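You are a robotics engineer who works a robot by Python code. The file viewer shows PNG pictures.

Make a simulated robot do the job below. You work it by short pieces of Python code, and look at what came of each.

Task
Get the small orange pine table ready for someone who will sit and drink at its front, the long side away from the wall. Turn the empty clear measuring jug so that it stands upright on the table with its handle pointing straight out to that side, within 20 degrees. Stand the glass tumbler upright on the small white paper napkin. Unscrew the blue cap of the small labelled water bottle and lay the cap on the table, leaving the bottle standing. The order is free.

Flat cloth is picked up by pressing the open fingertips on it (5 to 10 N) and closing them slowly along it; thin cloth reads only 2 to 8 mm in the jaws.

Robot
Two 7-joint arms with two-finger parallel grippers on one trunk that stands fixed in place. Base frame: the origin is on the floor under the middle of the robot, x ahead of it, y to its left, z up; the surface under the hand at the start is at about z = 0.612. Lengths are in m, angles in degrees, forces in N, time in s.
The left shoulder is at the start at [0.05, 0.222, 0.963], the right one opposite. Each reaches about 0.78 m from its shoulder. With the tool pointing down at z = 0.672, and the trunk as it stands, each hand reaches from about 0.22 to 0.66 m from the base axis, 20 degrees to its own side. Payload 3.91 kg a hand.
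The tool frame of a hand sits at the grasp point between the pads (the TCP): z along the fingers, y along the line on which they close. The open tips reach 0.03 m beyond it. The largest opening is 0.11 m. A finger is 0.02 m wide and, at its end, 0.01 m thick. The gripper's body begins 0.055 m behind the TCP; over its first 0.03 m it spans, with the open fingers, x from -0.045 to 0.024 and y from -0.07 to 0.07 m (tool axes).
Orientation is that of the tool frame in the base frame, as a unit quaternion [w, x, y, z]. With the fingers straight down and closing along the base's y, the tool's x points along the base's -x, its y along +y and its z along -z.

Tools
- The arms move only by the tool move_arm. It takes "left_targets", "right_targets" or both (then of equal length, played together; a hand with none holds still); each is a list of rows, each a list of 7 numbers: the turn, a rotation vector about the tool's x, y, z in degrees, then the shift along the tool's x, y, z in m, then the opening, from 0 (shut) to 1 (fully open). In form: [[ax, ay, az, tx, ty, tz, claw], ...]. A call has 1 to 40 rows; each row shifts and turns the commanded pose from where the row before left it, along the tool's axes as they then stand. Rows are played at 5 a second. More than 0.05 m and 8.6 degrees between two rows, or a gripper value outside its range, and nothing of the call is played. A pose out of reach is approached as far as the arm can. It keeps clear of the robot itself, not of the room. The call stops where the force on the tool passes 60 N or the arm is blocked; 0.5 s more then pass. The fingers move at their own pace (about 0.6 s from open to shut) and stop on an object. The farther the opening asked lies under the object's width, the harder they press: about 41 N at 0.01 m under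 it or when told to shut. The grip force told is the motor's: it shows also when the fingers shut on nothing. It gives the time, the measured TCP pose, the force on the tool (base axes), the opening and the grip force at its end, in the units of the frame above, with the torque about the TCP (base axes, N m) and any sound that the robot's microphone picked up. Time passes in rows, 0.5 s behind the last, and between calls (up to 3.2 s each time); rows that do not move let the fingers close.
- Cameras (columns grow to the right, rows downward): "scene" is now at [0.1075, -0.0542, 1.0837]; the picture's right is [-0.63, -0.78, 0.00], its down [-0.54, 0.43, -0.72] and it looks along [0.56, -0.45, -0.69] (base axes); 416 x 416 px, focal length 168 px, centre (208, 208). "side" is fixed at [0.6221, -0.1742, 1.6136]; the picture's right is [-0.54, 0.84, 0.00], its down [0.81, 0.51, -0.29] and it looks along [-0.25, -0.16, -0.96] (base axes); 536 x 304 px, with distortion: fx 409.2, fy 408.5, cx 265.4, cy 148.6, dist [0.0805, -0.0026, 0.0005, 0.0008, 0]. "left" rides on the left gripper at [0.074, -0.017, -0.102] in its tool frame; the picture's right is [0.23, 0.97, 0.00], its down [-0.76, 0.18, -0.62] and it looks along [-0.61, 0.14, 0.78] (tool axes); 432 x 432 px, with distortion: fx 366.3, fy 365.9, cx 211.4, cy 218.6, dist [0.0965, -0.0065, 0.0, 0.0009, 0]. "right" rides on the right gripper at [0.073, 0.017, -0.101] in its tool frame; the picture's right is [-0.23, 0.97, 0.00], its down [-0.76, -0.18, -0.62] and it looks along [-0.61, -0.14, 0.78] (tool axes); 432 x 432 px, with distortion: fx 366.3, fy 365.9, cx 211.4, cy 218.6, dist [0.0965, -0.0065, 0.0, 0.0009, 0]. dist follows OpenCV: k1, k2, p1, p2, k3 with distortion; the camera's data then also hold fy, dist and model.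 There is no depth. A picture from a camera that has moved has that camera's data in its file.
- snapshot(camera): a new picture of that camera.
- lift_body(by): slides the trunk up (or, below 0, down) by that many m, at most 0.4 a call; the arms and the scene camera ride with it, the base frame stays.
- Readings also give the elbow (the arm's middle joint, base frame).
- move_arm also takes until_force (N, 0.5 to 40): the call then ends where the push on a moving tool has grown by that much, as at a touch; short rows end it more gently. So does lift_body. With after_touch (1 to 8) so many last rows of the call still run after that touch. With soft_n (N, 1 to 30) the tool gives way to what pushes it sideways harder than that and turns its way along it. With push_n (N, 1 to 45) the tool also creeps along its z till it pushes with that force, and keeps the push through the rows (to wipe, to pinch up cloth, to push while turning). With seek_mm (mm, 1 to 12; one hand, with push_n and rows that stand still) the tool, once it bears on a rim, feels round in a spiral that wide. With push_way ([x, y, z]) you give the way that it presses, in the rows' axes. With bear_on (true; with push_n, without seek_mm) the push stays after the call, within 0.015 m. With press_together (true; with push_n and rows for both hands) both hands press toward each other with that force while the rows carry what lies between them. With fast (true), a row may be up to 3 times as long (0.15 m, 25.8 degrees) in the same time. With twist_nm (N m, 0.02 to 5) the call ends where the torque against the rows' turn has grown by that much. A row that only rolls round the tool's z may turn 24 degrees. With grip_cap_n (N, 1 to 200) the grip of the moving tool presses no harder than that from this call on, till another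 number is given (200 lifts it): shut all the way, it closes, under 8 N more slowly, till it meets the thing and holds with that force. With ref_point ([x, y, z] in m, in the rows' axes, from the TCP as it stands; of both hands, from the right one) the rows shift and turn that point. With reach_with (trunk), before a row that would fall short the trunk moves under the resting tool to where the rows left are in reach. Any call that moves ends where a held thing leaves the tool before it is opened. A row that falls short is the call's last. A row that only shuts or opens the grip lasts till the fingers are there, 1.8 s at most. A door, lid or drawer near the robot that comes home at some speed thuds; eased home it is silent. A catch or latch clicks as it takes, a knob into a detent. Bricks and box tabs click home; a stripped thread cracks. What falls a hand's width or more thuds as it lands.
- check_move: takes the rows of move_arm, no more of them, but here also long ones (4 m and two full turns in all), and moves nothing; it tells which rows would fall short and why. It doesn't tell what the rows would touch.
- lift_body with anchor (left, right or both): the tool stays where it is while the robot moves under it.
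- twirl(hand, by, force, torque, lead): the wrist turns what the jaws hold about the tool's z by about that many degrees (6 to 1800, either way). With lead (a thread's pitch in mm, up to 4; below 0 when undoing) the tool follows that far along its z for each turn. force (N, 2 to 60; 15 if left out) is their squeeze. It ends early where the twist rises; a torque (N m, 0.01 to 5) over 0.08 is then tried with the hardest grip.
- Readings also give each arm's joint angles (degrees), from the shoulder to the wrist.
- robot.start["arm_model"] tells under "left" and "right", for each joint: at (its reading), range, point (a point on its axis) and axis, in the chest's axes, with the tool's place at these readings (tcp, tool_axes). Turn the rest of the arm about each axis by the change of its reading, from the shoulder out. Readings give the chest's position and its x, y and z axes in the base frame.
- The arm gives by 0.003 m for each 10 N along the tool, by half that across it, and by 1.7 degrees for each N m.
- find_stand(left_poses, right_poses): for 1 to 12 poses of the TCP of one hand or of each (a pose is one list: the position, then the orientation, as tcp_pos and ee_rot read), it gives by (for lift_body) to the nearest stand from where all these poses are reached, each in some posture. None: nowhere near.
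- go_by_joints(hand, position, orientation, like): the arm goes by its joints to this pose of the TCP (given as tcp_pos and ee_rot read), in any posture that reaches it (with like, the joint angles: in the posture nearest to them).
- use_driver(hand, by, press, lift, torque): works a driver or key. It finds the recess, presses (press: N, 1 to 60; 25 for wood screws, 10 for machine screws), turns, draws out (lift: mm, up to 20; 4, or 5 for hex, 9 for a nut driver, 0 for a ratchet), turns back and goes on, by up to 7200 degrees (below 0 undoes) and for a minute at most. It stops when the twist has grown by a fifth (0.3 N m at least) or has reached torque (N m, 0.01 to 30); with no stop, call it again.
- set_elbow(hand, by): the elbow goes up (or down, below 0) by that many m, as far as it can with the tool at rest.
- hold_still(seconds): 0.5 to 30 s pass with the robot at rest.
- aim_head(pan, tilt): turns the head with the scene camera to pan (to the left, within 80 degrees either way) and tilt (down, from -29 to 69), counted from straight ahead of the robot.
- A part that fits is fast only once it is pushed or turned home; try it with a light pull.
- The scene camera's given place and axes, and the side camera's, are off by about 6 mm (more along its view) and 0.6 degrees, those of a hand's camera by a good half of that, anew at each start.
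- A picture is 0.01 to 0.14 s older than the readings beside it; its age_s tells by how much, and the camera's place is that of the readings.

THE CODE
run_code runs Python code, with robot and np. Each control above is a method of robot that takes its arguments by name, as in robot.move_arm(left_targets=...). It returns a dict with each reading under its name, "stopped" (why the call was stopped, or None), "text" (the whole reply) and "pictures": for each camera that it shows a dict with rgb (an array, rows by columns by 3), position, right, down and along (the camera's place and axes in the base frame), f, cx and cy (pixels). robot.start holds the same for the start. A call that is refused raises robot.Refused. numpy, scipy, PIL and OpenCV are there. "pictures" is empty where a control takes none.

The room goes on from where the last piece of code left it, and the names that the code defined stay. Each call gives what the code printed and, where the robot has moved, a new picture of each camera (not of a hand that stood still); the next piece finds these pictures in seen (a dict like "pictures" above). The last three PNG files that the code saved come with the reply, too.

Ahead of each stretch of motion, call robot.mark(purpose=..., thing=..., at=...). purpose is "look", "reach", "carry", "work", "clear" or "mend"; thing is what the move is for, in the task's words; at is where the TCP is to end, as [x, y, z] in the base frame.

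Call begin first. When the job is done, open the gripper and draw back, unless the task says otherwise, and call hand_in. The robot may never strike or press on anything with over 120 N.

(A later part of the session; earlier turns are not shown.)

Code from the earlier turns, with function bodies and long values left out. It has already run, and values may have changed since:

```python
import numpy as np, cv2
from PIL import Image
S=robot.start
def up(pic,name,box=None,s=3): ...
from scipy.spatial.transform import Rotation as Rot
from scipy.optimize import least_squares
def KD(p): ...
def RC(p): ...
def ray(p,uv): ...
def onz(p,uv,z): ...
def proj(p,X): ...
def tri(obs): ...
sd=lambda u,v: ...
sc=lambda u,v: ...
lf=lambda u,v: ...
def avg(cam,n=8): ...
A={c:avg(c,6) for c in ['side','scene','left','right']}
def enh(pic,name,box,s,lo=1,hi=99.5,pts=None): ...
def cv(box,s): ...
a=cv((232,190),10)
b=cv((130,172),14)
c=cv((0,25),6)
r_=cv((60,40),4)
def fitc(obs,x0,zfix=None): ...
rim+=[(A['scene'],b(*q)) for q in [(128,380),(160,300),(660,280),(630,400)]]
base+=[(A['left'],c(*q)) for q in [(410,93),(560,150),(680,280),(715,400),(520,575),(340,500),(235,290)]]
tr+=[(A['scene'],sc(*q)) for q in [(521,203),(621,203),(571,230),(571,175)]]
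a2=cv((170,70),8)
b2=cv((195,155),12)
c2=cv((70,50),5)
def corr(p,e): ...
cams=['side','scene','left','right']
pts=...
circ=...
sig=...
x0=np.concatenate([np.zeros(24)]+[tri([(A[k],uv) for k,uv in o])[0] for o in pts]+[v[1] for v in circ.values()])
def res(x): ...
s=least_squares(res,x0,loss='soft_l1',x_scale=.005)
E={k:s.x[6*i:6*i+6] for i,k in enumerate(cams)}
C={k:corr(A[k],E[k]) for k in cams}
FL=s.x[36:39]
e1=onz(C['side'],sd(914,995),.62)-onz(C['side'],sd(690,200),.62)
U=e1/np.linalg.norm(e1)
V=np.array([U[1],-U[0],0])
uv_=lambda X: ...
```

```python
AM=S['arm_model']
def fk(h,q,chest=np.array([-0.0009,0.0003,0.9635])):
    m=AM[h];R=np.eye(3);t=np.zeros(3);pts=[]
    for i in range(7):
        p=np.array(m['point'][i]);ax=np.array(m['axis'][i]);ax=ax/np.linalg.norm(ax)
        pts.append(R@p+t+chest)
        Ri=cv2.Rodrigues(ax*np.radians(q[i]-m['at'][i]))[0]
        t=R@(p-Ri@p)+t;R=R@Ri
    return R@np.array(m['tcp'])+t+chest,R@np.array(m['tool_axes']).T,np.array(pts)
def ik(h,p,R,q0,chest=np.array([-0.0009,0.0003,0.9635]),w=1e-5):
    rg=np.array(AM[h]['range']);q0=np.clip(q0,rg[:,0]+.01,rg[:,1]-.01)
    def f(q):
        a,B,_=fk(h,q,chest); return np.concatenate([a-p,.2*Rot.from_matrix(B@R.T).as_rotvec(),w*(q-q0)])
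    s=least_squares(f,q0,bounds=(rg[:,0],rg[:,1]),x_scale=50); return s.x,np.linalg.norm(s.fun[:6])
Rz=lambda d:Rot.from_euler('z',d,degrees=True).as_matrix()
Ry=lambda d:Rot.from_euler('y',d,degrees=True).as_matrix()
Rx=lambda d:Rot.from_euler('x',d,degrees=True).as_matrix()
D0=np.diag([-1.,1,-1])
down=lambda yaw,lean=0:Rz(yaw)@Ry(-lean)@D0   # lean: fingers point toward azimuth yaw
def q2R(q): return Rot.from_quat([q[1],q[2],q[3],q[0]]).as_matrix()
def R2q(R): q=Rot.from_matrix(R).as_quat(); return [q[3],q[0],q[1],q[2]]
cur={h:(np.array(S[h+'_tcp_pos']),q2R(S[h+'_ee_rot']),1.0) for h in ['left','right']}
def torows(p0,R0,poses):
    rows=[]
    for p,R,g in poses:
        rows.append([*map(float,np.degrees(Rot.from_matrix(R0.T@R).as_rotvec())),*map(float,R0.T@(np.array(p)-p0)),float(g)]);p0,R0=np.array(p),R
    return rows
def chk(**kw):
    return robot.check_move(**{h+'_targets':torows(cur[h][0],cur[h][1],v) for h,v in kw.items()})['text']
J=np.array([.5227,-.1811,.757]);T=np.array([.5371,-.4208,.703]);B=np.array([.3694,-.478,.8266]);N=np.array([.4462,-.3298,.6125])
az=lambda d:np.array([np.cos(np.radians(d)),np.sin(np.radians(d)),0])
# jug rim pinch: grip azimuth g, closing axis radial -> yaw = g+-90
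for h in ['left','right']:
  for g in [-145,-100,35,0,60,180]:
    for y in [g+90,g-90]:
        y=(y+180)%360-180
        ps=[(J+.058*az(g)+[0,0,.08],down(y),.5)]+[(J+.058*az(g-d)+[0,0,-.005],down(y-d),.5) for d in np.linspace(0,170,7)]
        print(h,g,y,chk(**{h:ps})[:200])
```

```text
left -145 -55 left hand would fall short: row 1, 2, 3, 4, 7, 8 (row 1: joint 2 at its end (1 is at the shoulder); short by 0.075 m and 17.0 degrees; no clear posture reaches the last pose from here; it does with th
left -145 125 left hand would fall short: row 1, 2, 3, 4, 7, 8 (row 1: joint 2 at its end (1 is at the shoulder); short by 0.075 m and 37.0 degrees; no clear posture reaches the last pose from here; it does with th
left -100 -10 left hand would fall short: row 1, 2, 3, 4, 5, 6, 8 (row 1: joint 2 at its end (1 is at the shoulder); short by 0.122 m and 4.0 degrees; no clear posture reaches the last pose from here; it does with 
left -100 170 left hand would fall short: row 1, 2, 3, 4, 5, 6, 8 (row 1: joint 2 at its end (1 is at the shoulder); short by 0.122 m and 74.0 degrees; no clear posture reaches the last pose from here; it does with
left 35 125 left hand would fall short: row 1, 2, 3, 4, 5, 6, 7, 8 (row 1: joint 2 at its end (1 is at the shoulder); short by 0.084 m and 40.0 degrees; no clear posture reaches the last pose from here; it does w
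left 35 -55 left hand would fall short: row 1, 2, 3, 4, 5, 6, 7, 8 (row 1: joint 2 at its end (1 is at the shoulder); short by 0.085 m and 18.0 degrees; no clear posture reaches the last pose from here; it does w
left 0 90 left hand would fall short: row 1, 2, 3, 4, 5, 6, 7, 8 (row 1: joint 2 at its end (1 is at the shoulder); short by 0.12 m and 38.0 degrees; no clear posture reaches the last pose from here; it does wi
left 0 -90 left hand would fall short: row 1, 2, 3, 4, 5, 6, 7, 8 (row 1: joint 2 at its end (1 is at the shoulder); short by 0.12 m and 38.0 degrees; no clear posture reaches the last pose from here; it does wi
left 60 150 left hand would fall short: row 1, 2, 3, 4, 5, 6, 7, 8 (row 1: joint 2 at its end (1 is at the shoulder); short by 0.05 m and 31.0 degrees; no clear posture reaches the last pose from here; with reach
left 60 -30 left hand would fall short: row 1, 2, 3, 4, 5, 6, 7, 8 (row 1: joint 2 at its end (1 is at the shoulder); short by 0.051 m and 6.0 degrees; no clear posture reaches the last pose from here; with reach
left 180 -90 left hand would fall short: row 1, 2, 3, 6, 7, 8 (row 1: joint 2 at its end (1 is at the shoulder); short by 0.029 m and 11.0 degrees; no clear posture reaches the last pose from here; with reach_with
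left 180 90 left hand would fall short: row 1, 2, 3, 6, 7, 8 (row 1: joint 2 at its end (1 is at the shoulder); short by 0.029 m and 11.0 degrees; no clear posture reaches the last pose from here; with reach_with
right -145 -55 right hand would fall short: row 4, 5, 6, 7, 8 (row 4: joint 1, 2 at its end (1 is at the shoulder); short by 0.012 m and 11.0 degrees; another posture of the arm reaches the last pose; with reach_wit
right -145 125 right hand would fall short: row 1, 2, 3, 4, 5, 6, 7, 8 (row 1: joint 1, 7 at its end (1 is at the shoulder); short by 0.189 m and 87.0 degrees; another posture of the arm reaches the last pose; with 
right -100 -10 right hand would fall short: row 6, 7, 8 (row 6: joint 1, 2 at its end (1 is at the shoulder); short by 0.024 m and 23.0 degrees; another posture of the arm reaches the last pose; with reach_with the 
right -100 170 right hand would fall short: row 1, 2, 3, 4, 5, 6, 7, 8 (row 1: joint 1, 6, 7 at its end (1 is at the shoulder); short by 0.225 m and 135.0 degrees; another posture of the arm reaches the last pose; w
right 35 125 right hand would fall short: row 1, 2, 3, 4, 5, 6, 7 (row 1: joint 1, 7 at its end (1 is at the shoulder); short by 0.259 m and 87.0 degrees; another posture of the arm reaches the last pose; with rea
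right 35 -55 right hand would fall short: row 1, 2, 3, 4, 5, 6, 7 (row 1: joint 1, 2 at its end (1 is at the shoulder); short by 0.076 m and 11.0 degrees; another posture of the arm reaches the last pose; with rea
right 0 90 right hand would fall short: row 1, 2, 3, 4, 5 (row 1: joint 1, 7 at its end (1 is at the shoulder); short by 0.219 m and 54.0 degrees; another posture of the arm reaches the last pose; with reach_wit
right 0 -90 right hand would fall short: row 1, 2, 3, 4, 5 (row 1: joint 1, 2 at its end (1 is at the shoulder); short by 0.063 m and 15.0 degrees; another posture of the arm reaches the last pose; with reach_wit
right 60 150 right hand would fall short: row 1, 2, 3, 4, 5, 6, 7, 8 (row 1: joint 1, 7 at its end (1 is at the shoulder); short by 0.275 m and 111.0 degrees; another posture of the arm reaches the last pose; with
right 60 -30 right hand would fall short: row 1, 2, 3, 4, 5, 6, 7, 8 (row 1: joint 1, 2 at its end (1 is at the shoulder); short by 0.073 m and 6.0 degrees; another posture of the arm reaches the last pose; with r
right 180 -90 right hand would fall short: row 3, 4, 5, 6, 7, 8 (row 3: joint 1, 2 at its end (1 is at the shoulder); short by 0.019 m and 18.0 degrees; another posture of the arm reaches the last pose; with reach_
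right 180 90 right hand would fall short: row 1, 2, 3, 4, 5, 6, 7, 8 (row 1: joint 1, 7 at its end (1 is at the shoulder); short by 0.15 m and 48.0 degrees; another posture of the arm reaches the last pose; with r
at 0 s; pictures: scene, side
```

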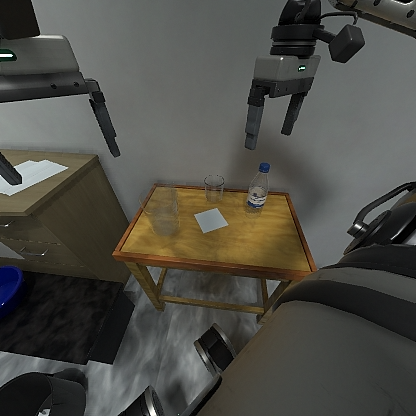

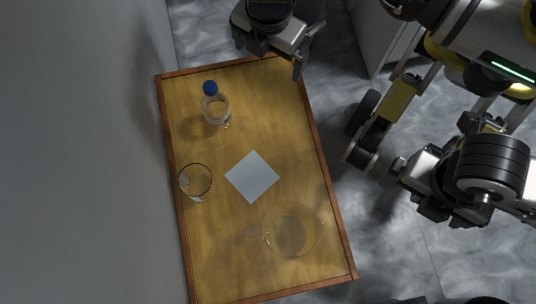

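```python
CH=np.array([-0.0009,0.0003,0.9635])
def ikel(h,p,R,q0,ez,chest=CH):
    rg=np.array(AM[h]['range']);q0=np.clip(np.array(q0,float),rg[:,0]+.01,rg[:,1]-.01)
    def f(q):
        a_,B_,pp=fk(h,q,chest); return np.concatenate([a_-p,.2*Rot.from_matrix(B_@R.T).as_rotvec(),[.02*(pp[3][2]-ez)]])
    s=least_squares(f,q0,bounds=(rg[:,0],rg[:,1]),x_scale=50); return s.x,round(float(np.linalg.norm(s.fun[:6])),4),fk(h,s.x,chest)[2][3]
np.set_printoptions(precision=3)
q=[70,60,70,70,-10,90,-120]
seq=[('pre',[.48,-.37,.86],down(-45),.97),('tum',[.537,-.421,.69],down(-45),.92),('tum lean',[.537,-.421,.69],down(-45,12),.92),('nap',[.446,-.33,.69],down(-50),.92)]
seq+=[('jug%d'%d,J+.085*az(d)+[0,0,-.02],down(d),.95) for d in [-55,-110,-170,-225]]
seq+=[('bot%d'%ps,[.369,-.478,.70],down(ps-180,-75),.8) for ps in [-45,-20,0,20,45]]
seq+=[('W%d'%ps,[.36,-.14,.73],down(ps-180,-75),.8) for ps in [30,50,70,90]]
sol={}
for n,p,R,ez in seq:
    q,e,el=ikel('right',np.array(p),R,q,ez); sol[n]=q; print(n,q.round(),e,el)
q0=np.array(S['right_joint angles'])
for t in np.linspace(0,1,9):
    p,R,pp=fk('right',q0+(sol['pre']-q0)*t); print(p,R[:,2],pp[3])
q=S['left_joint angles']
for n,p,R,ez in [('W',[.36,-.14,.86],down(0),1.0),('Wup',[.36,-.14,.93],down(0),1.0),('W-60',[.36,-.14,.86],down(-60),1.0),('c1',[.52,-.06,.635],down(-90),.9),('c1',[.52,-.06,.635],down(-90,8),.9),('c2',[.39,-.19,.635],Rx(-15)@down(0),.9)]:
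    q_,e,el=ikel('left',np.array(p),R,q,ez); print(n,q_.round(),e,el)
print('cabinet',[ (z,onz(C['scene'],(97,154),z),onz(C['scene'],(26,213),z)) for z in [.6,.7,.8]], onz(C['left'],(234,112),0))
```

```text
pre [  90.   59.  -74.   83.  -92.  106. -111.] 0.0 [ 0.22  -0.466  0.97 ]
tum [  77.   50.  -84.   57.  -95.   82. -128.] 0.0 [ 0.252 -0.437  0.92 ]
tum lean [  76.   55.  -85.   72. -107.   76. -116.] 0.0 [ 0.231 -0.455  0.92 ]
nap [ 73.  62. -83.  97. -99.  83. -95.] 0.0 [ 0.2   -0.476  0.92 ]
jug-55 [ 87.  33. -92.  61. -90.  85. -97.] 0.0 [ 0.309 -0.368  0.95 ]
jug-110 [ 87.  48. -92.  88. -92.  86. -30.] 0.0 [ 0.261 -0.431  0.95 ]
jug-170 [ 87.  47. -93. 104. -93.  86.  47.] 0.0 [ 0.266 -0.426  0.95 ]
jug-225 [ 87.  33. -93.  94. -93.  86. 107.] 0.0 [ 0.31  -0.365  0.95 ]
bot-45 [ 100.   62. -147.  120. -164.   98.  138.] 0.0636 [ 0.197 -0.481  0.973]
bot-20 [ 139.  147. -147.  121. -161.   23.   28.] 0.0236 [-0.098 -0.393  0.769]
bot0 [ 124.  128. -147.  113. -164.   -1.   43.] 0.0074 [-0.089 -0.462  0.852]
bot20 [ 112.  113. -146.   99. -164.  -29.   48.] 0.0001 [-0.041 -0.501  0.909]
bot45 [ 102.   93. -147.   78. -162.  -61.   48.] 0.0 [ 0.047 -0.52   0.946]
W30 [  -8.   59.  -37.  140.  -26.  -32. -114.] 0.0 [ 0.041 -0.471  0.8  ]
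W50 [  -6.   67.  -31.  132.   40.   -7. -172.] 0.0 [ 0.052 -0.491  0.835]
W70 [ -4.  58. -20. 121. -63.  36. -71.] 0.0 [ 0.057 -0.471  0.8  ]
W90 [ 14.  56. -32. 108. -52.  58. -83.] 0.0 [ 0.109 -0.464  0.8  ]
[ 0.308 -0.372  0.977] [-0.    -0.002 -1.   ] [ 0.062 -0.496  1.081]
[ 0.313 -0.408  0.96 ] [ 0.038  0.084 -0.996] [ 0.049 -0.508  1.047]
[ 0.322 -0.432  0.935] [ 0.061  0.163 -0.985] [ 0.049 -0.516  1.011]
[ 0.338 -0.442  0.906] [ 0.065  0.227 -0.972] [ 0.062 -0.52   0.979]
[ 0.362 -0.439  0.879] [ 0.052  0.266 -0.963] [ 0.086 -0.518  0.954]
[ 0.39  -0.425  0.859] [ 0.027  0.269 -0.963] [ 0.118 -0.511  0.939]
[ 0.421 -0.405  0.848] [ 0.002  0.228 -0.974] [ 0.153 -0.5    0.936]
[ 0.451 -0.386  0.848] [-0.011  0.138 -0.99 ] [ 0.189 -0.485  0.947]
[ 0.48 -0.37  0.86] [-0.  0. -1.] [ 0.22  -0.466  0.97 ]
W [  97.  -12.  -80.   76.   94. -100.   89.] 0.0 [0.334 0.143 1.   ]
Wup [  96.  -17.  -64.   70.   87. -115.   87.] 0.0 [0.327 0.12  1.   ]
W-60 [  97.  -12.  -80.   76.   94. -100.   29.] 0.0 [0.334 0.143 1.   ]
c1 [  78.  -12. -102.   38.   90.  -75.  -39.] 0.0 [0.33  0.144 0.9  ]
c1 [  78.   -5. -101.   46.   94.  -68.  -39.] 0.0 [0.337 0.176 0.9  ]
c2 [  78.  -15. -105.   64.   88.  -59.   79.] 0.0 [0.325 0.128 0.9  ]
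cabinet [(0.6, array([ 1.338, -0.124,  0.6  ]), array([0.948, 0.231, 0.6  ])), (0.7, array([ 1.085, -0.109,  0.7  ]), array([0.775, 0.173, 0.7  ])), (0.8, array([ 0.833, -0.095,  0.8  ]), array([0.603, 0.114, 0.8  ]))] [0.752 0.114 0.   ]
at 0 s; pictures: none, as the robot has not moved
```

```python
rng=np.random.default_rng(0)
def allsol(h,p,R,ez,n=10):
    rg=np.array(AM[h]['range']);out=[]
    for i in range(n):
        q0=rng.uniform(rg[:,0],rg[:,1]);q0[:4]=[10,50,-20,90]
        q,e,el=ikel(h,np.array(p),R,q0,ez)
        if e<1e-3 and not any(np.abs(q-o[0]).max()<8 for o in out): out.append((q.round(),el))
    return out
for cam in ['up','dn']:
  for nm,p,pss,ezs in [('B',[.369,-.478,.70],[-20,10,40],[.72,.82,.9]),('W',[.36,-.14,.73],[40,70],[.75,.85])]:
    for ps in pss:
      for ez in ezs:
        R=down(ps-180,-75) if cam=='up' else down(ps,65)
        print(cam,nm,ps,ez,[o[0].astype(int).tolist() for o in allsol('right',p,R,ez,6)])
```

```text
up B -20 0.72 [[-42, 38, 24, 121, 164, 25, 63], [-31, 21, 31, 121, 18, -25, -165], [-31, 21, 31, 121, -162, 25, 15]]
up B -20 0.82 [[-48, 48, 22, 121, -31, -29, -93], [98, 101, -147, 121, -45, -52, -51], [-25, 11, 36, 121, 32, -30, 172]]
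up B -20 0.9 [[-25, 11, 36, 121, 32, -30, 172], [-63, 68, 22, 121, 136, 43, 117], [-63, 68, 22, 121, -44, -43, -63]]
up B 10 0.72 [[-26, 25, 43, 106, 95, -46, 119], [-26, 25, 43, 106, -85, 46, -61], [117, 120, -147, 106, -158, -16, 40]]
up B 10 0.82 [[-48, 47, 33, 106, 136, -19, 96], [116, 119, -147, 106, 25, 16, -143], [-48, 47, 33, 106, -44, 19, -84], [116, 119, -147, 106, -155, -16, 37]]
up B 10 0.9 [[113, 116, -146, 106, -144, -17, 29], [-54, 53, 32, 106, 164, -15, 73], [-66, 63, 33, 106, 33, 17, -149]]
up B 40 0.72 [[-9, 32, 46, 82, 103, -86, 101], [105, 98, -147, 82, -164, -55, 49], [105, 98, -147, 82, 16, 55, -131]]
up B 40 0.82 [[-33, 56, 28, 82, 142, -60, 84], [-33, 56, 28, 82, -38, 60, -96], [105, 98, -147, 82, -164, -55, 49]]
up B 40 0.9 [[105, 98, -147, 82, -164, -55, 49], [105, 98, -147, 82, 16, 55, -131], [-44, 67, 23, 82, 164, -55, 70]]
up W 40 0.75 [[-8, 64, -34, 137, 164, 18, 61], [-23, 42, -11, 137, 42, -24, 171], [-23, 42, -11, 137, -138, 24, -9]]
up W 40 0.85 [[-22, 43, -11, 137, 41, -24, 172], [6, 70, -49, 137, 146, 21, 83], [-17, 55, -20, 137, -164, 18, 23], [6, 70, -49, 137, -34, -21, -97]]
up W 70 0.75 [[73, 74, -112, 121, -164, -20, 42], [-9, 45, -8, 121, -76, 49, -64], [-9, 45, -8, 121, 104, -49, 116]]
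up W 70 0.85 [[10, 69, -40, 121, 137, -25, 94], [73, 74, -112, 121, -164, -20, 42], [10, 69, -40, 121, -43, 25, -86]]
dn B -20 0.72 [[-29, 23, 33, 124, 24, -41, 12], [111, 111, -147, 124, -20, -39, 100], [-61, 64, 29, 124, 164, 37, -89]]
dn B -20 0.82 [[-47, 49, 27, 124, 0, -34, 60], [-36, 33, 30, 124, -164, 37, -150], [-61, 64, 29, 124, 164, 37, -89]]
dn B -20 0.9 [[-64, 66, 30, 124, -18, -38, 95], [-64, 66, 30, 124, 162, 38, -85]]
dn B 10 0.72 [[-24, 26, 45, 109, 80, -54, -46], [103, 113, -135, 109, -164, -8, -127], [149, 147, -139, 109, -95, 45, 135]]
dn B 10 0.82 [[-47, 47, 38, 109, 99, -26, -46], [133, 133, -142, 109, -81, 26, 134]]
dn B 10 0.9 [[-66, 61, 40, 109, -40, 10, 105], [113, 118, -140, 109, -35, 9, 100], [-66, 61, 40, 109, 140, -10, -75], [103, 113, -135, 109, -164, -8, -127]]
dn B 40 0.72 [[-7, 32, 47, 87, -88, 89, 108], [-7, 32, 47, 87, 92, -89, -72], [125, 109, -147, 88, -24, 49, 80]]
dn B 40 0.82 [[125, 109, -147, 87, -24, 49, 79], [-33, 55, 33, 87, 126, -61, -83], [-33, 55, 33, 87, -54, 61, 97]]
dn B 40 0.9 [[124, 109, -147, 87, -23, 49, 79], [-55, 71, 33, 87, -24, 49, 79], [39, 97, -84, 87, -164, -47, -128]]
dn W 40 0.75 [[-16, 44, -12, 140, 37, -40, 1], [-15, 49, -15, 140, -147, 37, -172]]
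dn W 40 0.85 [[9, 70, -46, 140, 5, -29, 51], [52, 75, -93, 140, 164, 30, -101], [-3, 63, -31, 140, -164, 30, -145]]
dn W 70 0.75 [[-5, 45, -8, 125, 90, -56, -49], [-5, 45, -8, 125, -90, 56, 131], [102, 70, -139, 125, -164, -12, -132]]
dn W 70 0.85 [[12, 69, -37, 125, -73, 30, 126], [12, 69, -37, 125, 107, -30, -54]]
at 0 s; pictures: none, as the robot has not moved
```

```python
print('white furniture corner',onz(C['side'],(372,79),0),onz(C['side'],(400,30),0))
q0=np.array(S['right_joint angles'])
for ps in [25,35]:
    RB=down(ps-180,-75); G=np.array([B[0],B[1],.695]); pre=G-.11*RB[:,2]+[0,0,.02]
    q,e,el=ikel('right',pre,RB,[-33,56,28,82,-38,60,-96],.80); print(ps,pre,q.round(),e,el); sol['preB%d'%ps]=q
    for t in np.linspace(0,1,9):
        p,R,pp=fk('right',q0+(q-q0)*t)
        tips=[p+R@[0,y,.03] for y in (-.065,.065)]
        print(p,R[:,2],'el',pp[3],'tipdist',min(np.linalg.norm((t_-B)[:2]) for t_ in tips).round(3),'v',max(uv_(t_)[1] for t_ in tips+[pp[5]]).round(3))
W=np.array([.36,-.135,.73])
for y in [-60,-90]:
  print(chk(left=[(W+[0,0,.21],down(y),.5),(W+[0,0,.147],down(y),.5)]+[(W+[0,0,.147],down(y+d),.5) for d in (60,120)]))
for p,l in [([.385,-.195,.645],15),([.39,-.19,.645],10),([.395,-.18,.645],6),([.517,-.058,.645],0)]:
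  print(p,l,chk(left=[(W+[0,0,.147],down(-30),.5),(np.array(p),Rx(-l)@down(-60),.5)]))
```

```text
white furniture corner [-0.301 -0.221  0.   ] [-0.577 -0.232  0.   ]
25 [ 0.273 -0.523  0.743] [-47.  36.  58.  97. -50.  64. -82.] 0.0 [-0.112 -0.412  0.8  ]
[ 0.308 -0.372  0.977] [-0.    -0.002 -1.   ] el [ 0.062 -0.496  1.081] tipdist 0.074 v 0.165
[ 0.329 -0.361  0.948] [ 0.04   0.235 -0.971] el [ 0.071 -0.511  1.034] tipdist 0.08 v 0.159
[ 0.345 -0.355  0.923] [ 0.093  0.453 -0.887] el [ 0.07  -0.519  0.985] tipdist 0.094 v 0.182
[ 0.356 -0.359  0.9  ] [ 0.174  0.626 -0.76 ] el [ 0.058 -0.519  0.937] tipdist 0.108 v 0.206
[ 0.363 -0.374  0.876] [ 0.288  0.737 -0.612] el [ 0.037 -0.512  0.893] tipdist 0.116 v 0.22
[ 0.361 -0.399  0.848] [ 0.432  0.772 -0.467] el [ 0.007 -0.497  0.856] tipdist 0.112 v 0.222
[ 0.349 -0.435  0.817] [ 0.594  0.725 -0.349] el [-0.03  -0.475  0.827] tipdist 0.061 v 0.246
[ 0.321 -0.477  0.781] [ 0.751  0.6   -0.277] el [-0.071 -0.447  0.808] tipdist 0.032 v 0.269
[ 0.273 -0.523  0.743] [ 0.875  0.408 -0.259] el [-0.112 -0.412  0.8  ] tipdist 0.101 v 0.272
35 [ 0.282 -0.539  0.743] [-40.  44.  55.  84. -50.  77. -86.] 0.0 [-0.072 -0.44   0.8  ]
[ 0.308 -0.372  0.977] [-0.    -0.002 -1.   ] el [ 0.062 -0.496  1.081] tipdist 0.074 v 0.165
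[ 0.328 -0.369  0.956] [ 0.035  0.218 -0.975] el [ 0.07  -0.51   1.039] tipdist 0.074 v 0.164
[ 0.344 -0.372  0.936] [ 0.082  0.421 -0.903] el [ 0.071 -0.518  0.995] tipdist 0.079 v 0.19
[ 0.356 -0.382  0.914] [ 0.15   0.59  -0.794] el [ 0.063 -0.52   0.952] tipdist 0.085 v 0.22
[ 0.362 -0.402  0.89 ] [ 0.246  0.709 -0.661] el [ 0.047 -0.515  0.91 ] tipdist 0.088 v 0.241
[ 0.361 -0.429  0.861] [ 0.368  0.769 -0.523] el [ 0.025 -0.505  0.873] tipdist 0.087 v 0.251
[ 0.349 -0.462  0.826] [ 0.509  0.762 -0.4  ] el [-0.004 -0.489  0.841] tipdist 0.053 v 0.261
[ 0.324 -0.5    0.786] [ 0.656  0.689 -0.308] el [-0.037 -0.467  0.817] tipdist 0.047 v 0.284
[ 0.282 -0.539  0.743] [ 0.791  0.554 -0.259] el [-0.072 -0.44   0.8  ] tipdist 0.101 v 0.288
every row is in reach
every row is in reach
[0.385, -0.195, 0.645] 15 every row is in reach
[0.39, -0.19, 0.645] 10 every row is in reach
[0.395, -0.18, 0.645] 6 every row is in reach
[0.517, -0.058, 0.645] 0 every row is in reach
at 0 s; pictures: scene, side
```

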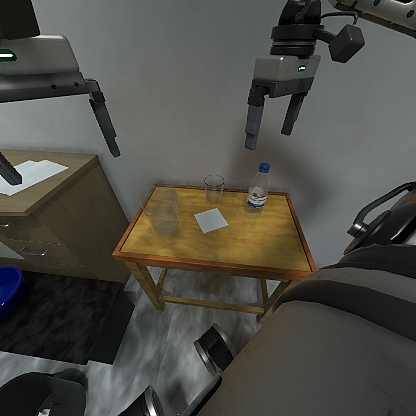

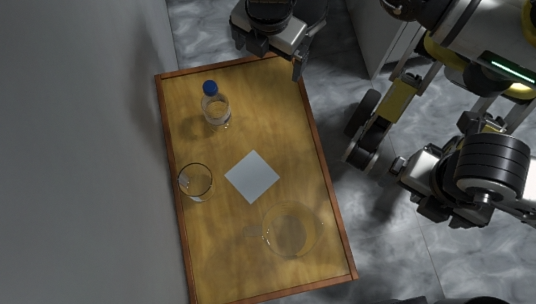

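```python
from scipy.spatial.transform import Slerp
from math import comb
def bez(Ps,t):
    n=len(Ps)-1; return sum(comb(n,i)*t**i*(1-t)**(n-i)*np.array(Ps[i],float) for i in range(n+1))
def slerp(R0,R1,t): return R0@Rot.from_rotvec(t*Rot.from_matrix(R0.T@R1).as_rotvec()).as_matrix()
def sample(f,dp=.035,da=8.0,n=None,ease=(True,True)):
    ts=np.linspace(0,1,201);ps=[f(t) for t in ts]
    c=np.array([max(np.linalg.norm(b_[0]-a_[0])/dp,np.degrees(Rot.from_matrix(a_[1].T@b_[1]).magnitude())/da,1e-6) for a_,b_ in zip(ps,ps[1:])])
    s=np.r_[0,np.cumsum(c)]
    def wts(m):
        w=np.ones(m)
        if m>=4:
            if ease[0]: w[0]=.45;w[1]=.85
            if ease[1]: w[-1]=.35;w[-2]=.75
        return w
    if n is None:
        n=1
        while wts(n).sum()<s[-1]: n+=1
    w=wts(n); return [f(t) for t in np.interp(np.cumsum(w)/w.sum()*s[-1],s,ts)]
for ps in [25,35,45]:
    RB=down(ps-180,-75); G=np.array([B[0],B[1],.695]); pre=G-.11*RB[:,2]+[0,0,.005]
    p0,R0,_=cur['right']
    path=sample(lambda t:(bez([p0,[.25,-.45,.92],pre-.05*RB[:,2]+[0,0,.07],pre],t),slerp(R0,RB,t),1.))
    tail=[(G,RB,1),(G+[0,0,.035],RB,1)]+[((G+[0,0,.035])*(1-t)+W*t,down(ps+(70-ps)*t-180,-75),1) for t in np.linspace(.2,1,5)]
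    print(ps,len(path),chk(right=path+tail))
```

```text
25 22 every row is in reach
35 21 every row is in reach
45 20 every row is in reach
at 0 s; pictures: scene, side
```

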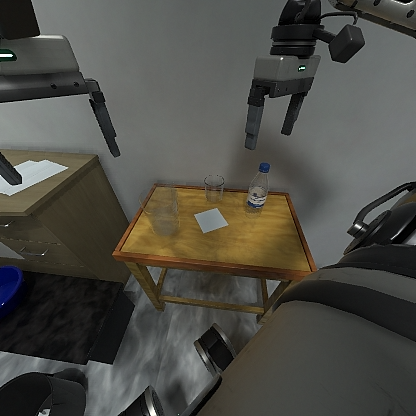

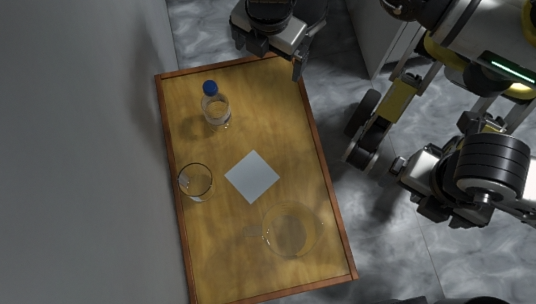

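```python
def handpts(p,R,g,h='right'):
    w=g*.055; s=1 if h=='right' else -1
    L=[[x,y,z] for x in(-.01,.01) for y in(-w-.012,-w,w,w+.012) for z in(.03,0,-.03,-.055)]
    L+=[[x,y,z] for x in(-.045,0,.024) for y in(-.07,-.035,0,.035,.07) for z in(-.055,-.085,-.11)]
    L+=[[.074+x,s*.017+y,-.102+z] for x in(-.02,.04) for y in(-.03,.03) for z in(-.04,.02)]
    L+=[[.045*np.cos(t),.045*np.sin(t),z] for t in np.linspace(0,6.28,9) for z in(-.14,-.19,-.23)]
    return np.array(L)@R.T+p
def clr(path,c,r,top,h='right'):
    X=np.vstack([handpts(*q,h) for q in path])
    return float(np.hypot(np.maximum(np.linalg.norm(X[:,:2]-c[:2],axis=1)-r,0),np.maximum(X[:,2]-top,0)).min())
def wallclr(path,h='right'): return .383-float(((np.vstack([handpts(*q,h) for q in path])-FL)@V).max())
def show(r,hs=('left','right')):
    print('stopped:',r['stopped'],'t',r['time_s'],'chest',r['chest position'])
    for h in hs: print(h,*[f"{k}={r[h+'_'+k]}" for k in ['tcp_pos','ee_rot','contact_force','ft_torque','opening','finger_force','joint angles','elbow'] if h+'_'+k in r])
    for k in r:
        if k not in S and k!='text': print(k,r[k])
def go(left=None,right=None,**kw):
    ps={h:list(v) for h,v in (('left',left),('right',right)) if v}
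    n=max(map(len,ps.values()))
    for v in ps.values(): v+=[v[-1]]*(n-len(v))
    r=robot.move_arm(**{h+'_targets':torows(cur[h][0],cur[h][1],v) for h,v in ps.items()},**kw)
    for h,v in ps.items():
        cur[h]=(np.array(v[-1][0]),v[-1][1],v[-1][2])
        err=np.array(r[h+'_tcp_pos'])-cur[h][0]; print(h,'err mm',(err*1000).round(1),'deg',np.degrees(Rot.from_matrix(q2R(r[h+'_ee_rot'])@cur[h][1].T).as_rotvec()).round(1))
        if r['stopped']: cur[h]=(np.array(r[h+'_tcp_pos']),q2R(r[h+'_ee_rot']),v[-1][2])
    show(r,list(ps)); return r
np.set_printoptions(precision=4)
PSI=40
RB=down(PSI-180,-75); G=np.array([B[0],B[1],.697]); pre=G-.085*RB[:,2]
p0,R0,_=cur['right']
path=sample(lambda t:(bez([p0,[.25,-.46,.91],pre-.06*RB[:,2]+[0,0,.05],pre],t),slerp(R0,RB,t),1.))
cb,cw=clr(path,B,.033,B[2]),wallclr(path); ck=chk(right=path); print(cb,cw,ck)
if cb>.03 and cw>.04 and 'every' in ck:
    robot.mark(purpose='reach',thing='small labelled water bottle',at=G.tolist())
    r=go(right=path)
```

```text
0.001263519806619439 0.06100895417122665 every row is in reach
at 0 s; pictures: scene, side
```

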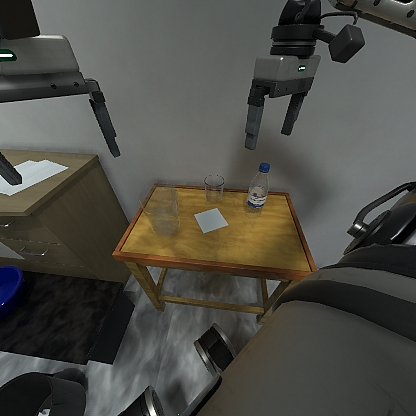

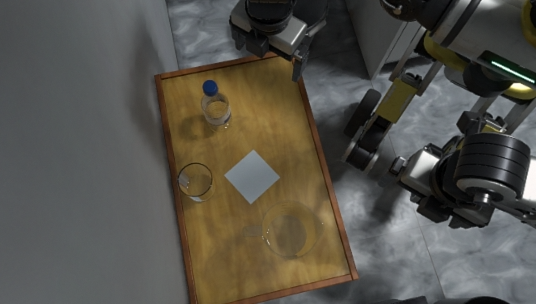

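```python
print([round(clr([q],B,.033,B[2]),3) for q in path])
for k in [1.5,2,2.5]:
  for c1 in [[.27,-.42,.96],[.24,-.43,.94]]:
    path=sample(lambda t:(bez([p0,c1,pre-.06*RB[:,2]+[0,0,.06],pre],t),slerp(R0,RB,1-(1-t)**k),1.))
    print(k,c1,len(path),clr(path,B,.033,B[2]),wallclr(path),chk(right=path+[(G,RB,1),(G+[0,0,.035],RB,1),(W,down(70-180,-75),1)]))
```

```text
[0.118, 0.108, 0.099, 0.094, 0.09, 0.09, 0.083, 0.065, 0.047, 0.03, 0.015, 0.001, 0.001, 0.006, 0.015, 0.024, 0.031, 0.036, 0.04, 0.041, 0.042]
1.5 [0.27, -0.42, 0.96] 21 0.009019424055973446 0.08171393747736566 every row is in reach
1.5 [0.24, -0.43, 0.94] 21 0.009919358695208758 0.08284457466864459 every row is in reach
2 [0.27, -0.42, 0.96] 22 0.01474819224804285 0.08284457466864459 every row is in reach
2 [0.24, -0.43, 0.94] 22 0.020369061356851112 0.08284457466864459 every row is in reach
2.5 [0.27, -0.42, 0.96] 23 0.01773894223617426 0.08284457466864459 every row is in reach
2.5 [0.24, -0.43, 0.94] 22 0.021814675159237944 0.08284457466864459 every row is in reach
at 0 s; pictures: scene, side
```

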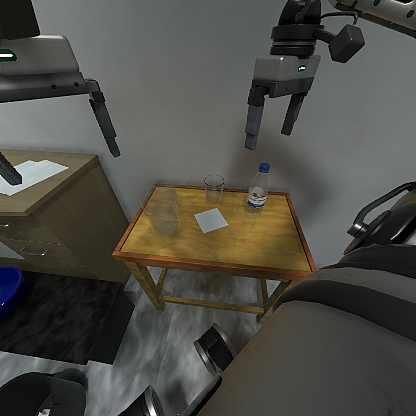

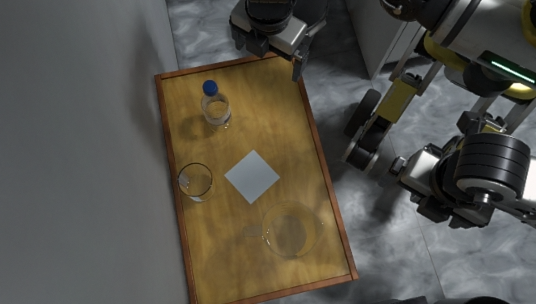

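```python
path=sample(lambda t:(bez([p0,[.23,-.48,.93],pre-.07*RB[:,2]+[0,0,.03],pre],t),slerp(R0,RB,1-(1-t)**1.6),1.))
cb,cw=clr(path,B,.033,B[2]),wallclr(path); ck=chk(right=path+[(G,RB,1),(G+[0,0,.035],RB,1),(W,down(70-180,-75),1)]); print(cb,cw,ck)
if cb>.03 and cw>.04 and 'every' in ck:
    robot.mark(purpose='reach',thing='small labelled water bottle',at=G.tolist())
    r=go(right=path)
```

```text
0.021101253112911462 0.08198790964240499 every row is in reach
at 0 s; pictures: scene, side
```

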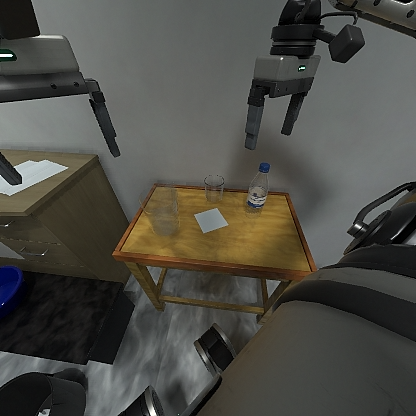

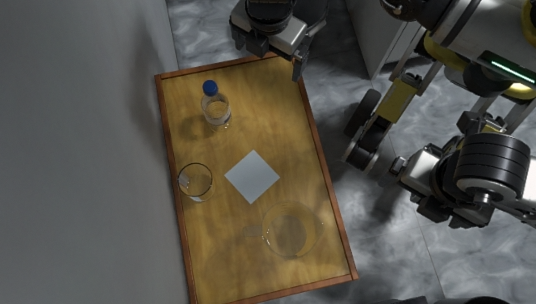

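```python
for q in path:
    X=handpts(*q); d=np.hypot(np.maximum(np.linalg.norm(X[:,:2]-B[:2],axis=1)-.033,0),np.maximum(X[:,2]-B[2],0)); i=d.argmin()
    print(q[0],q[1][:,2].round(2),d[i].round(3),(q[1].T@(X[i]-q[0])).round(3),X[i])
```

```text
[ 0.3045 -0.3766  0.975 ] [-0.01  0.04 -1.  ] 0.121 [-0.01  -0.067  0.03 ] [ 0.3111 -0.4428  0.9424]
[ 0.2984 -0.3857  0.9705] [-0.03  0.11 -0.99] 0.115 [-0.01  -0.067  0.03 ] [ 0.2983 -0.4497  0.9333]
[ 0.2917 -0.3964  0.9644] [-0.04  0.19 -0.98] 0.11 [-0.01  -0.067  0.03 ] [ 0.2839 -0.4569  0.9223]
[ 0.2856 -0.4073  0.9574] [-0.05  0.27 -0.96] 0.108 [-0.01  -0.067  0.03 ] [ 0.2703 -0.463   0.911 ]
[ 0.28   -0.4182  0.9496] [-0.04  0.36 -0.93] 0.107 [-0.01  -0.055  0.03 ] [ 0.2631 -0.4579  0.9031]
[ 0.2749 -0.4291  0.941 ] [-0.03  0.43 -0.9 ] 0.107 [-0.01  -0.055  0.03 ] [ 0.2528 -0.463   0.8921]
[ 0.2705 -0.4401  0.9315] [-0.01  0.51 -0.86] 0.108 [-0.01  -0.055  0.03 ] [ 0.2437 -0.4673  0.8809]
[ 0.2667 -0.451   0.9212] [ 0.03  0.57 -0.82] 0.106 [-0.01   0.055  0.03 ] [ 0.3133 -0.4082  0.916 ]
[ 0.2635 -0.4618  0.91  ] [ 0.07  0.63 -0.77] 0.091 [-0.01   0.055  0.03 ] [ 0.3142 -0.4238  0.9066]
[ 0.2611 -0.4725  0.898 ] [ 0.11  0.68 -0.72] 0.077 [-0.01   0.055  0.03 ] [ 0.3154 -0.4398  0.8959]
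[ 0.2593 -0.483   0.8851] [ 0.17  0.72 -0.67] 0.062 [-0.01   0.055  0.03 ] [ 0.3167 -0.456   0.8837]
[ 0.2584 -0.4932  0.8713] [ 0.23  0.76 -0.62] 0.047 [-0.01   0.055  0.03 ] [ 0.3182 -0.4723  0.8701]
[ 0.2582 -0.5031  0.8566] [ 0.29  0.78 -0.56] 0.033 [-0.01   0.055  0.03 ] [ 0.32   -0.4885  0.8551]
[ 0.2591 -0.5125  0.841 ] [ 0.35  0.78 -0.51] 0.021 [-0.01   0.067  0.03 ] [ 0.3329 -0.5063  0.8431]
[ 0.261  -0.5213  0.8245] [ 0.42  0.78 -0.46] 0.022 [0.01  0.067 0.03 ] [ 0.3326 -0.5119  0.8411]
[ 0.2642 -0.5291  0.8069] [ 0.49  0.77 -0.41] 0.027 [0.01  0.067 0.03 ] [ 0.3367 -0.5286  0.8218]
[ 0.2689 -0.5357  0.7882] [ 0.56  0.75 -0.36] 0.038 [0.01  0.055 0.03 ] [ 0.3315 -0.5377  0.7981]
[ 0.2758 -0.5403  0.7681] [ 0.63  0.71 -0.32] 0.045 [0.01  0.055 0.03 ] [ 0.3381 -0.5496  0.7757]
[ 0.2862 -0.5413  0.7459] [ 0.69  0.67 -0.28] 0.05 [0.01  0.055 0.03 ] [ 0.3474 -0.5576  0.7506]
[ 0.2992 -0.5361  0.7267] [ 0.73  0.63 -0.26] 0.047 [0.01  0.055 0.03 ] [ 0.3591 -0.557   0.7291]
[ 0.3065 -0.5308  0.719 ] [ 0.74  0.62 -0.26] 0.042 [ 0.01  -0.055  0.03 ] [ 0.2953 -0.4684  0.7209]
at 0 s; pictures: none, as the robot has not moved
```

```python
robot.mark(purpose='reach',thing='small labelled water bottle',at=pre.tolist())
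r=go(right=path)
```

```text
right err mm [ 0.5 -0.5  0.7] deg [ 0.1 -0.  -0.3]
stopped: None t 4.7 chest [-0.0009, 0.0003, 0.9635]
right tcp_pos=[0.307, -0.5313, 0.7197] ee_rot=[-0.207, 0.746, 0.269, 0.573] contact_force=[-0.3, 0.3, 0.8] ft_torque=[0.03, -0.02, 0.02] opening=0.11 finger_force=0.2 joint angles=[53.4, 100.4, -107.1, 77.0, 25.9, 69.5, -136.9] elbow=[0.0196, -0.5175, 0.9763]
right joints allow a turn about the tool's z of [310.0, -40.0]
at 5 s; pictures: scene, right, side
```

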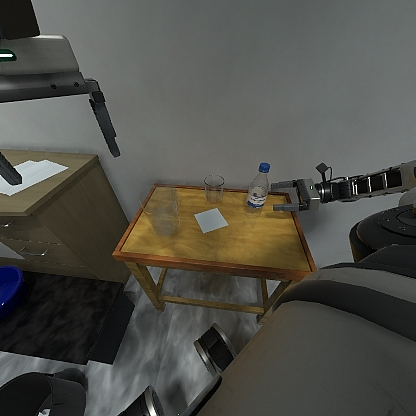

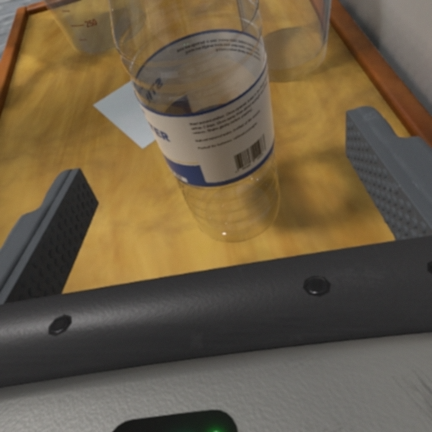

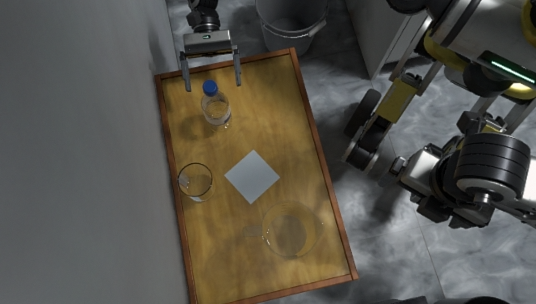

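```python
def ring(c,r,z,n=40): return np.array([[c[0]+r*np.cos(t),c[1]+r*np.sin(t),z] for t in np.linspace(0,2*np.pi,n,endpoint=False)])
R1=avg('right',4); S1=avg('scene',4); D1=avg('side',4); r1=r
pts_=np.vstack([ring(B,.032,.7227),ring(B,.032,.675),ring(B,.03,.615),ring(T,.034,.613),ring(J,.048,.613),s.x[24:36].reshape(4,3)])
enh(corr(R1,E['right']),'a.png',(30,0,350,260),4,pts=pts_)
hp=np.array(r['right_tcp_pos'])+np.array([[x,y,.03] for x in(-.01,.01) for y in(-.055,.055)])@q2R(r['right_ee_rot']).T
enh(corr(S1,E['scene']),'b.png',(235,150,350,225),10,pts=np.vstack([hp,ring(B,.016,.8266,16),ring(B,.016,.807,16)]))
enh(corr(D1,E['side']),'c.png',(170,20,260,135),8,pts=np.vstack([hp,ring(B,.016,.8266,16)]))
```

```text
at 5 s; pictures: a.png, b.png, c.png
```

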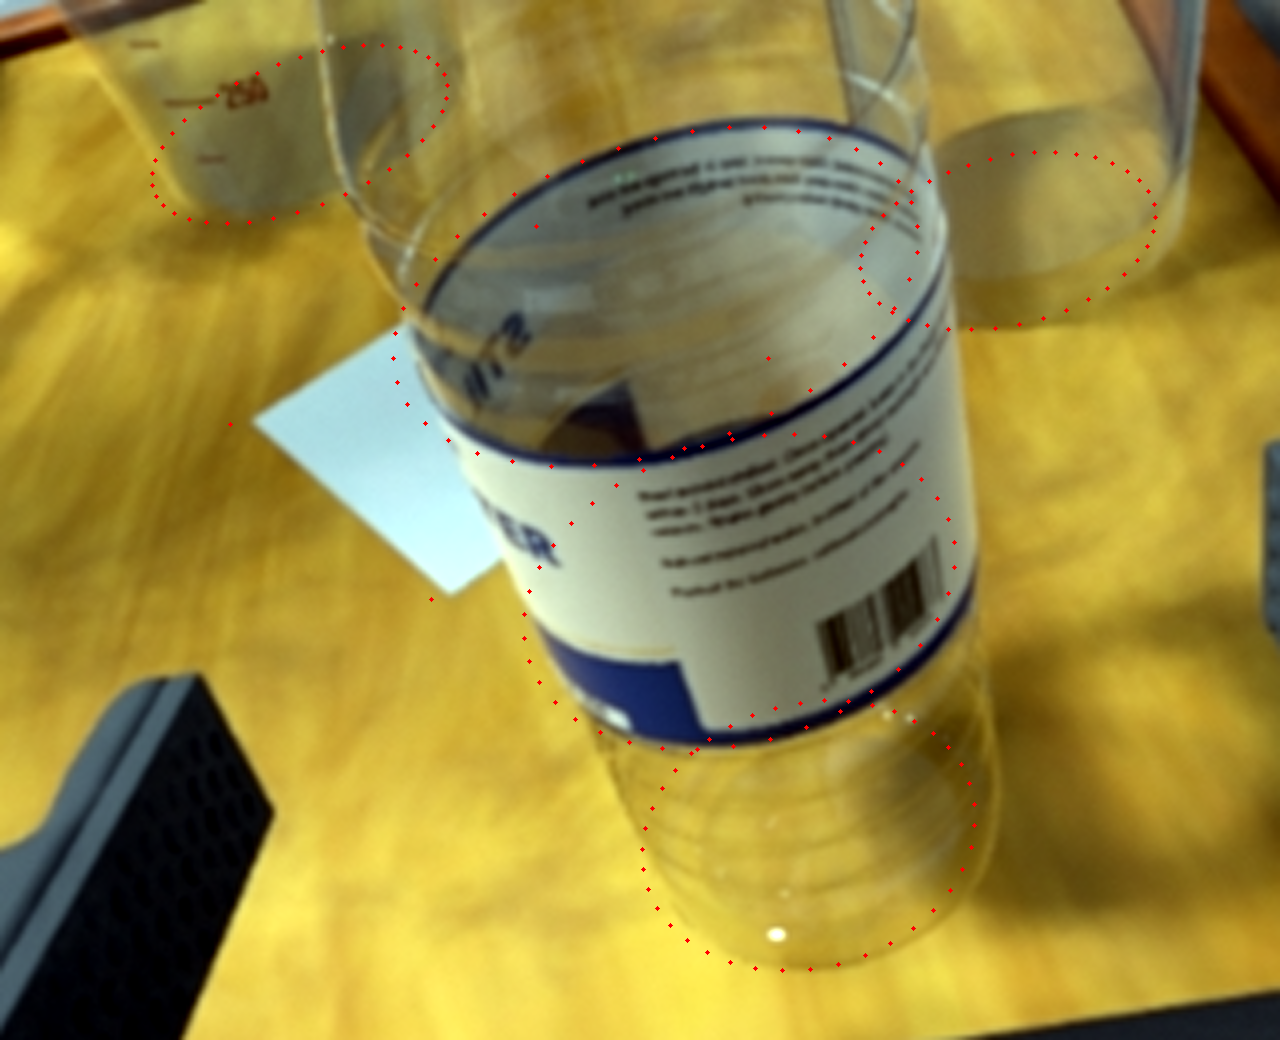

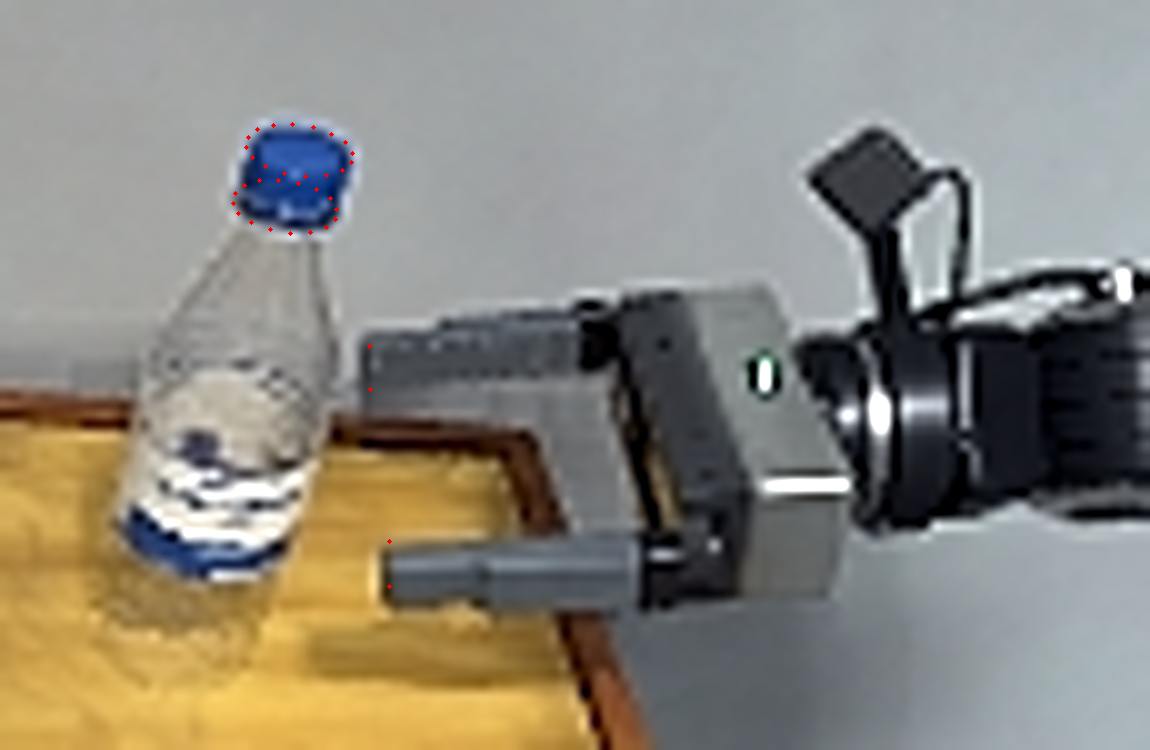

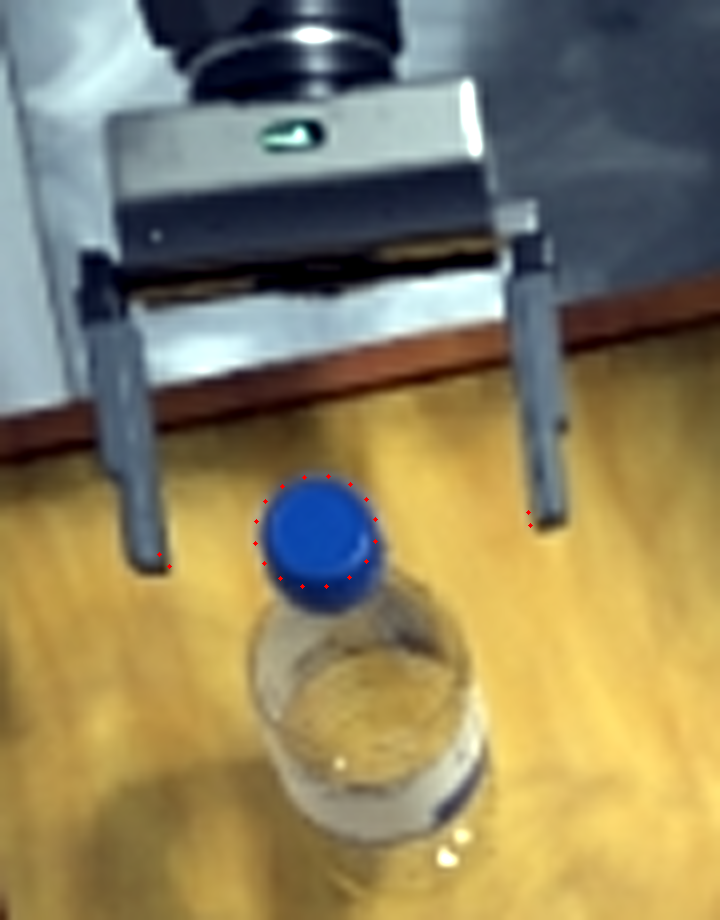

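```python
a3=cv((30,0),4);b3=cv((235,150),10);c3=cv((170,20),8)
VW={k:(A[k],k) for k in cams}; VW['r1']=(R1,'right')
pts[0].append(('r1',a3(451,596)));pts[1].append(('r1',a3(251,421)))
circ['ltop'][0].extend([('r1',a3(*q)) for q in [(413,345),(480,225),(620,142),(770,116),(900,145),(947,230),(860,368),(740,432),(600,457),(480,437)]])
circ['lbot'][0].extend([('r1',a3(*q)) for q in [(620,733),(720,748),(850,718),(940,655),(976,590)]])
known=[('side',c3(165,567),hp[[1,3]].mean(0)),('side',c3(535,526),hp[[0,2]].mean(0)),('scene',b3(364,370),hp[[1,3]].mean(0)),('scene',b3(384,565),hp[[0,2]].mean(0))]
def bundle():
    x0=np.concatenate([np.zeros(24)]+[tri([(VW[k][0],uv) for k,uv in o])[0] for o in pts]+[v[1] for v in circ.values()])
    def res(x):
        Ee={k:x[6*i:6*i+6] for i,k in enumerate(cams)}
        C={k:corr(p,Ee[c_]) for k,(p,c_) in VW.items()}
        r=[Ee[k]/sig[k] for k in cams]
        X=x[24:24+3*len(pts)].reshape(-1,3)
        for o,p in zip(pts,X):
            for k,uv in o: r.append((proj(C[k],p)[0]-uv)/.6)
        for k,uv,p in known: r.append((proj(C[k],p)[0]-uv)/.6)
        r.append((X[:4,2]-.6125)/.002)
        Q=x[24+3*len(pts):].reshape(-1,4)
        for (o,_),q in zip(circ.values(),Q):
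            for k,uv in o:
                w=onz(C[k],uv,q[2]); dist=np.linalg.norm(w-C[k]['position'])
                r.append([(np.linalg.norm(w[:2]-q[:2])-q[3])/(dist/C[k]['f']*.7+.0003)])
        r.append((Q[0,:2]-Q[1,:2])/.0007); r.append((Q[3,:2]-Q[4,:2])/.0005); r.append((Q[3,:2]-X[6,:2])/.0005); r.append([(Q[3,3]-Q[4,3])/.0002])
        return np.concatenate(r)
    s=least_squares(res,x0,loss='soft_l1',x_scale=.005)
    E={k:s.x[6*i:6*i+6] for i,k in enumerate(cams)}
    X=s.x[24:24+3*len(pts)].reshape(-1,3);Q=dict(zip(circ,s.x[24+3*len(pts):].reshape(-1,4)))
    print(s.cost,len(s.fun),E); print(X); print(Q); return E,X,Q
E,XP,QC=bundle()
```

```text
13.152215476300675 172 {'side': array([-0.0015,  0.0012, -0.0008, -0.0003,  0.0029, -0.0064]), 'scene': array([-0.0024, -0.0035,  0.0011, -0.0037,  0.0043,  0.004 ]), 'left': array([-0.0036, -0.0015, -0.0005,  0.0003,  0.0046, -0.0027]), 'right': array([ 0.0002, -0.0002, -0.0044,  0.0034, -0.0019, -0.0007])}
[[ 0.3861 -0.3683  0.6129]
 [ 0.4119 -0.2717  0.6123]
 [ 0.5078 -0.2975  0.6126]
 [ 0.4822 -0.3936  0.6128]
 [ 0.5188  0.0058  0.6167]
 [ 0.3519 -0.7055  0.6152]
 [ 0.3691 -0.4801  0.8272]
 [ 0.5204 -0.0168  0.6137]]
{'jrim': array([ 0.5238, -0.1839,  0.7569,  0.0587]), 'jbase': array([ 0.5239, -0.184 ,  0.6192,  0.0471]), 'trim': array([ 0.5373, -0.4239,  0.704 ,  0.0385]), 'ltop': array([ 0.369 , -0.4803,  0.7243,  0.0318]), 'lbot': array([ 0.3691, -0.4803,  0.6761,  0.0319])}
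at 5 s; pictures: none, as the robot has not moved
```

```python
B=np.array([.3691,-.4802,.8272]);J=np.array([.5238,-.184,.757]);T=np.array([.5373,-.4239,.704]);N=XP[:4].mean(0);FL=XP[4]
G=np.array([B[0],B[1],.699])-.003*az(PSI)
def line(h,p1,R1=None,g=None,via=(),**kw):
    p0,R0,g0=cur[h] if isinstance(h,str) else h
    R1=R0 if R1 is None else R1; g=g0 if g is None else g
    return sample(lambda t:(bez([p0,*via,p1],t),slerp(R0,R1,t),g0+(g-g0)*t),**kw)
robot.mark(purpose='reach',thing='small labelled water bottle',at=G.tolist())
path=line('right',G,dp=.025,g=.92)
r=go(right=path+[(G,RB,0.)],grip_cap_n=32)
```

```text
right err mm [ 2.   0.4 -1.1] deg [ 0.  -0.1 -0.2]
stopped: None t 7.4 chest [-0.0009, 0.0003, 0.9635]
right tcp_pos=[0.3688, -0.4817, 0.6979] ee_rot=[-0.207, 0.746, 0.27, 0.573] contact_force=[-0.4, -0.6, 0.6] ft_torque=[-0.01, -0.04, 0.0] opening=0.0628 finger_force=31.6 joint angles=[54.4, 93.5, -104.0, 81.4, 27.3, 57.9, -138.1] elbow=[0.0493, -0.5198, 0.9608]
right joints allow a turn about the tool's z of [310.0, -30.0]
at 7 s; pictures: scene, right, side
```

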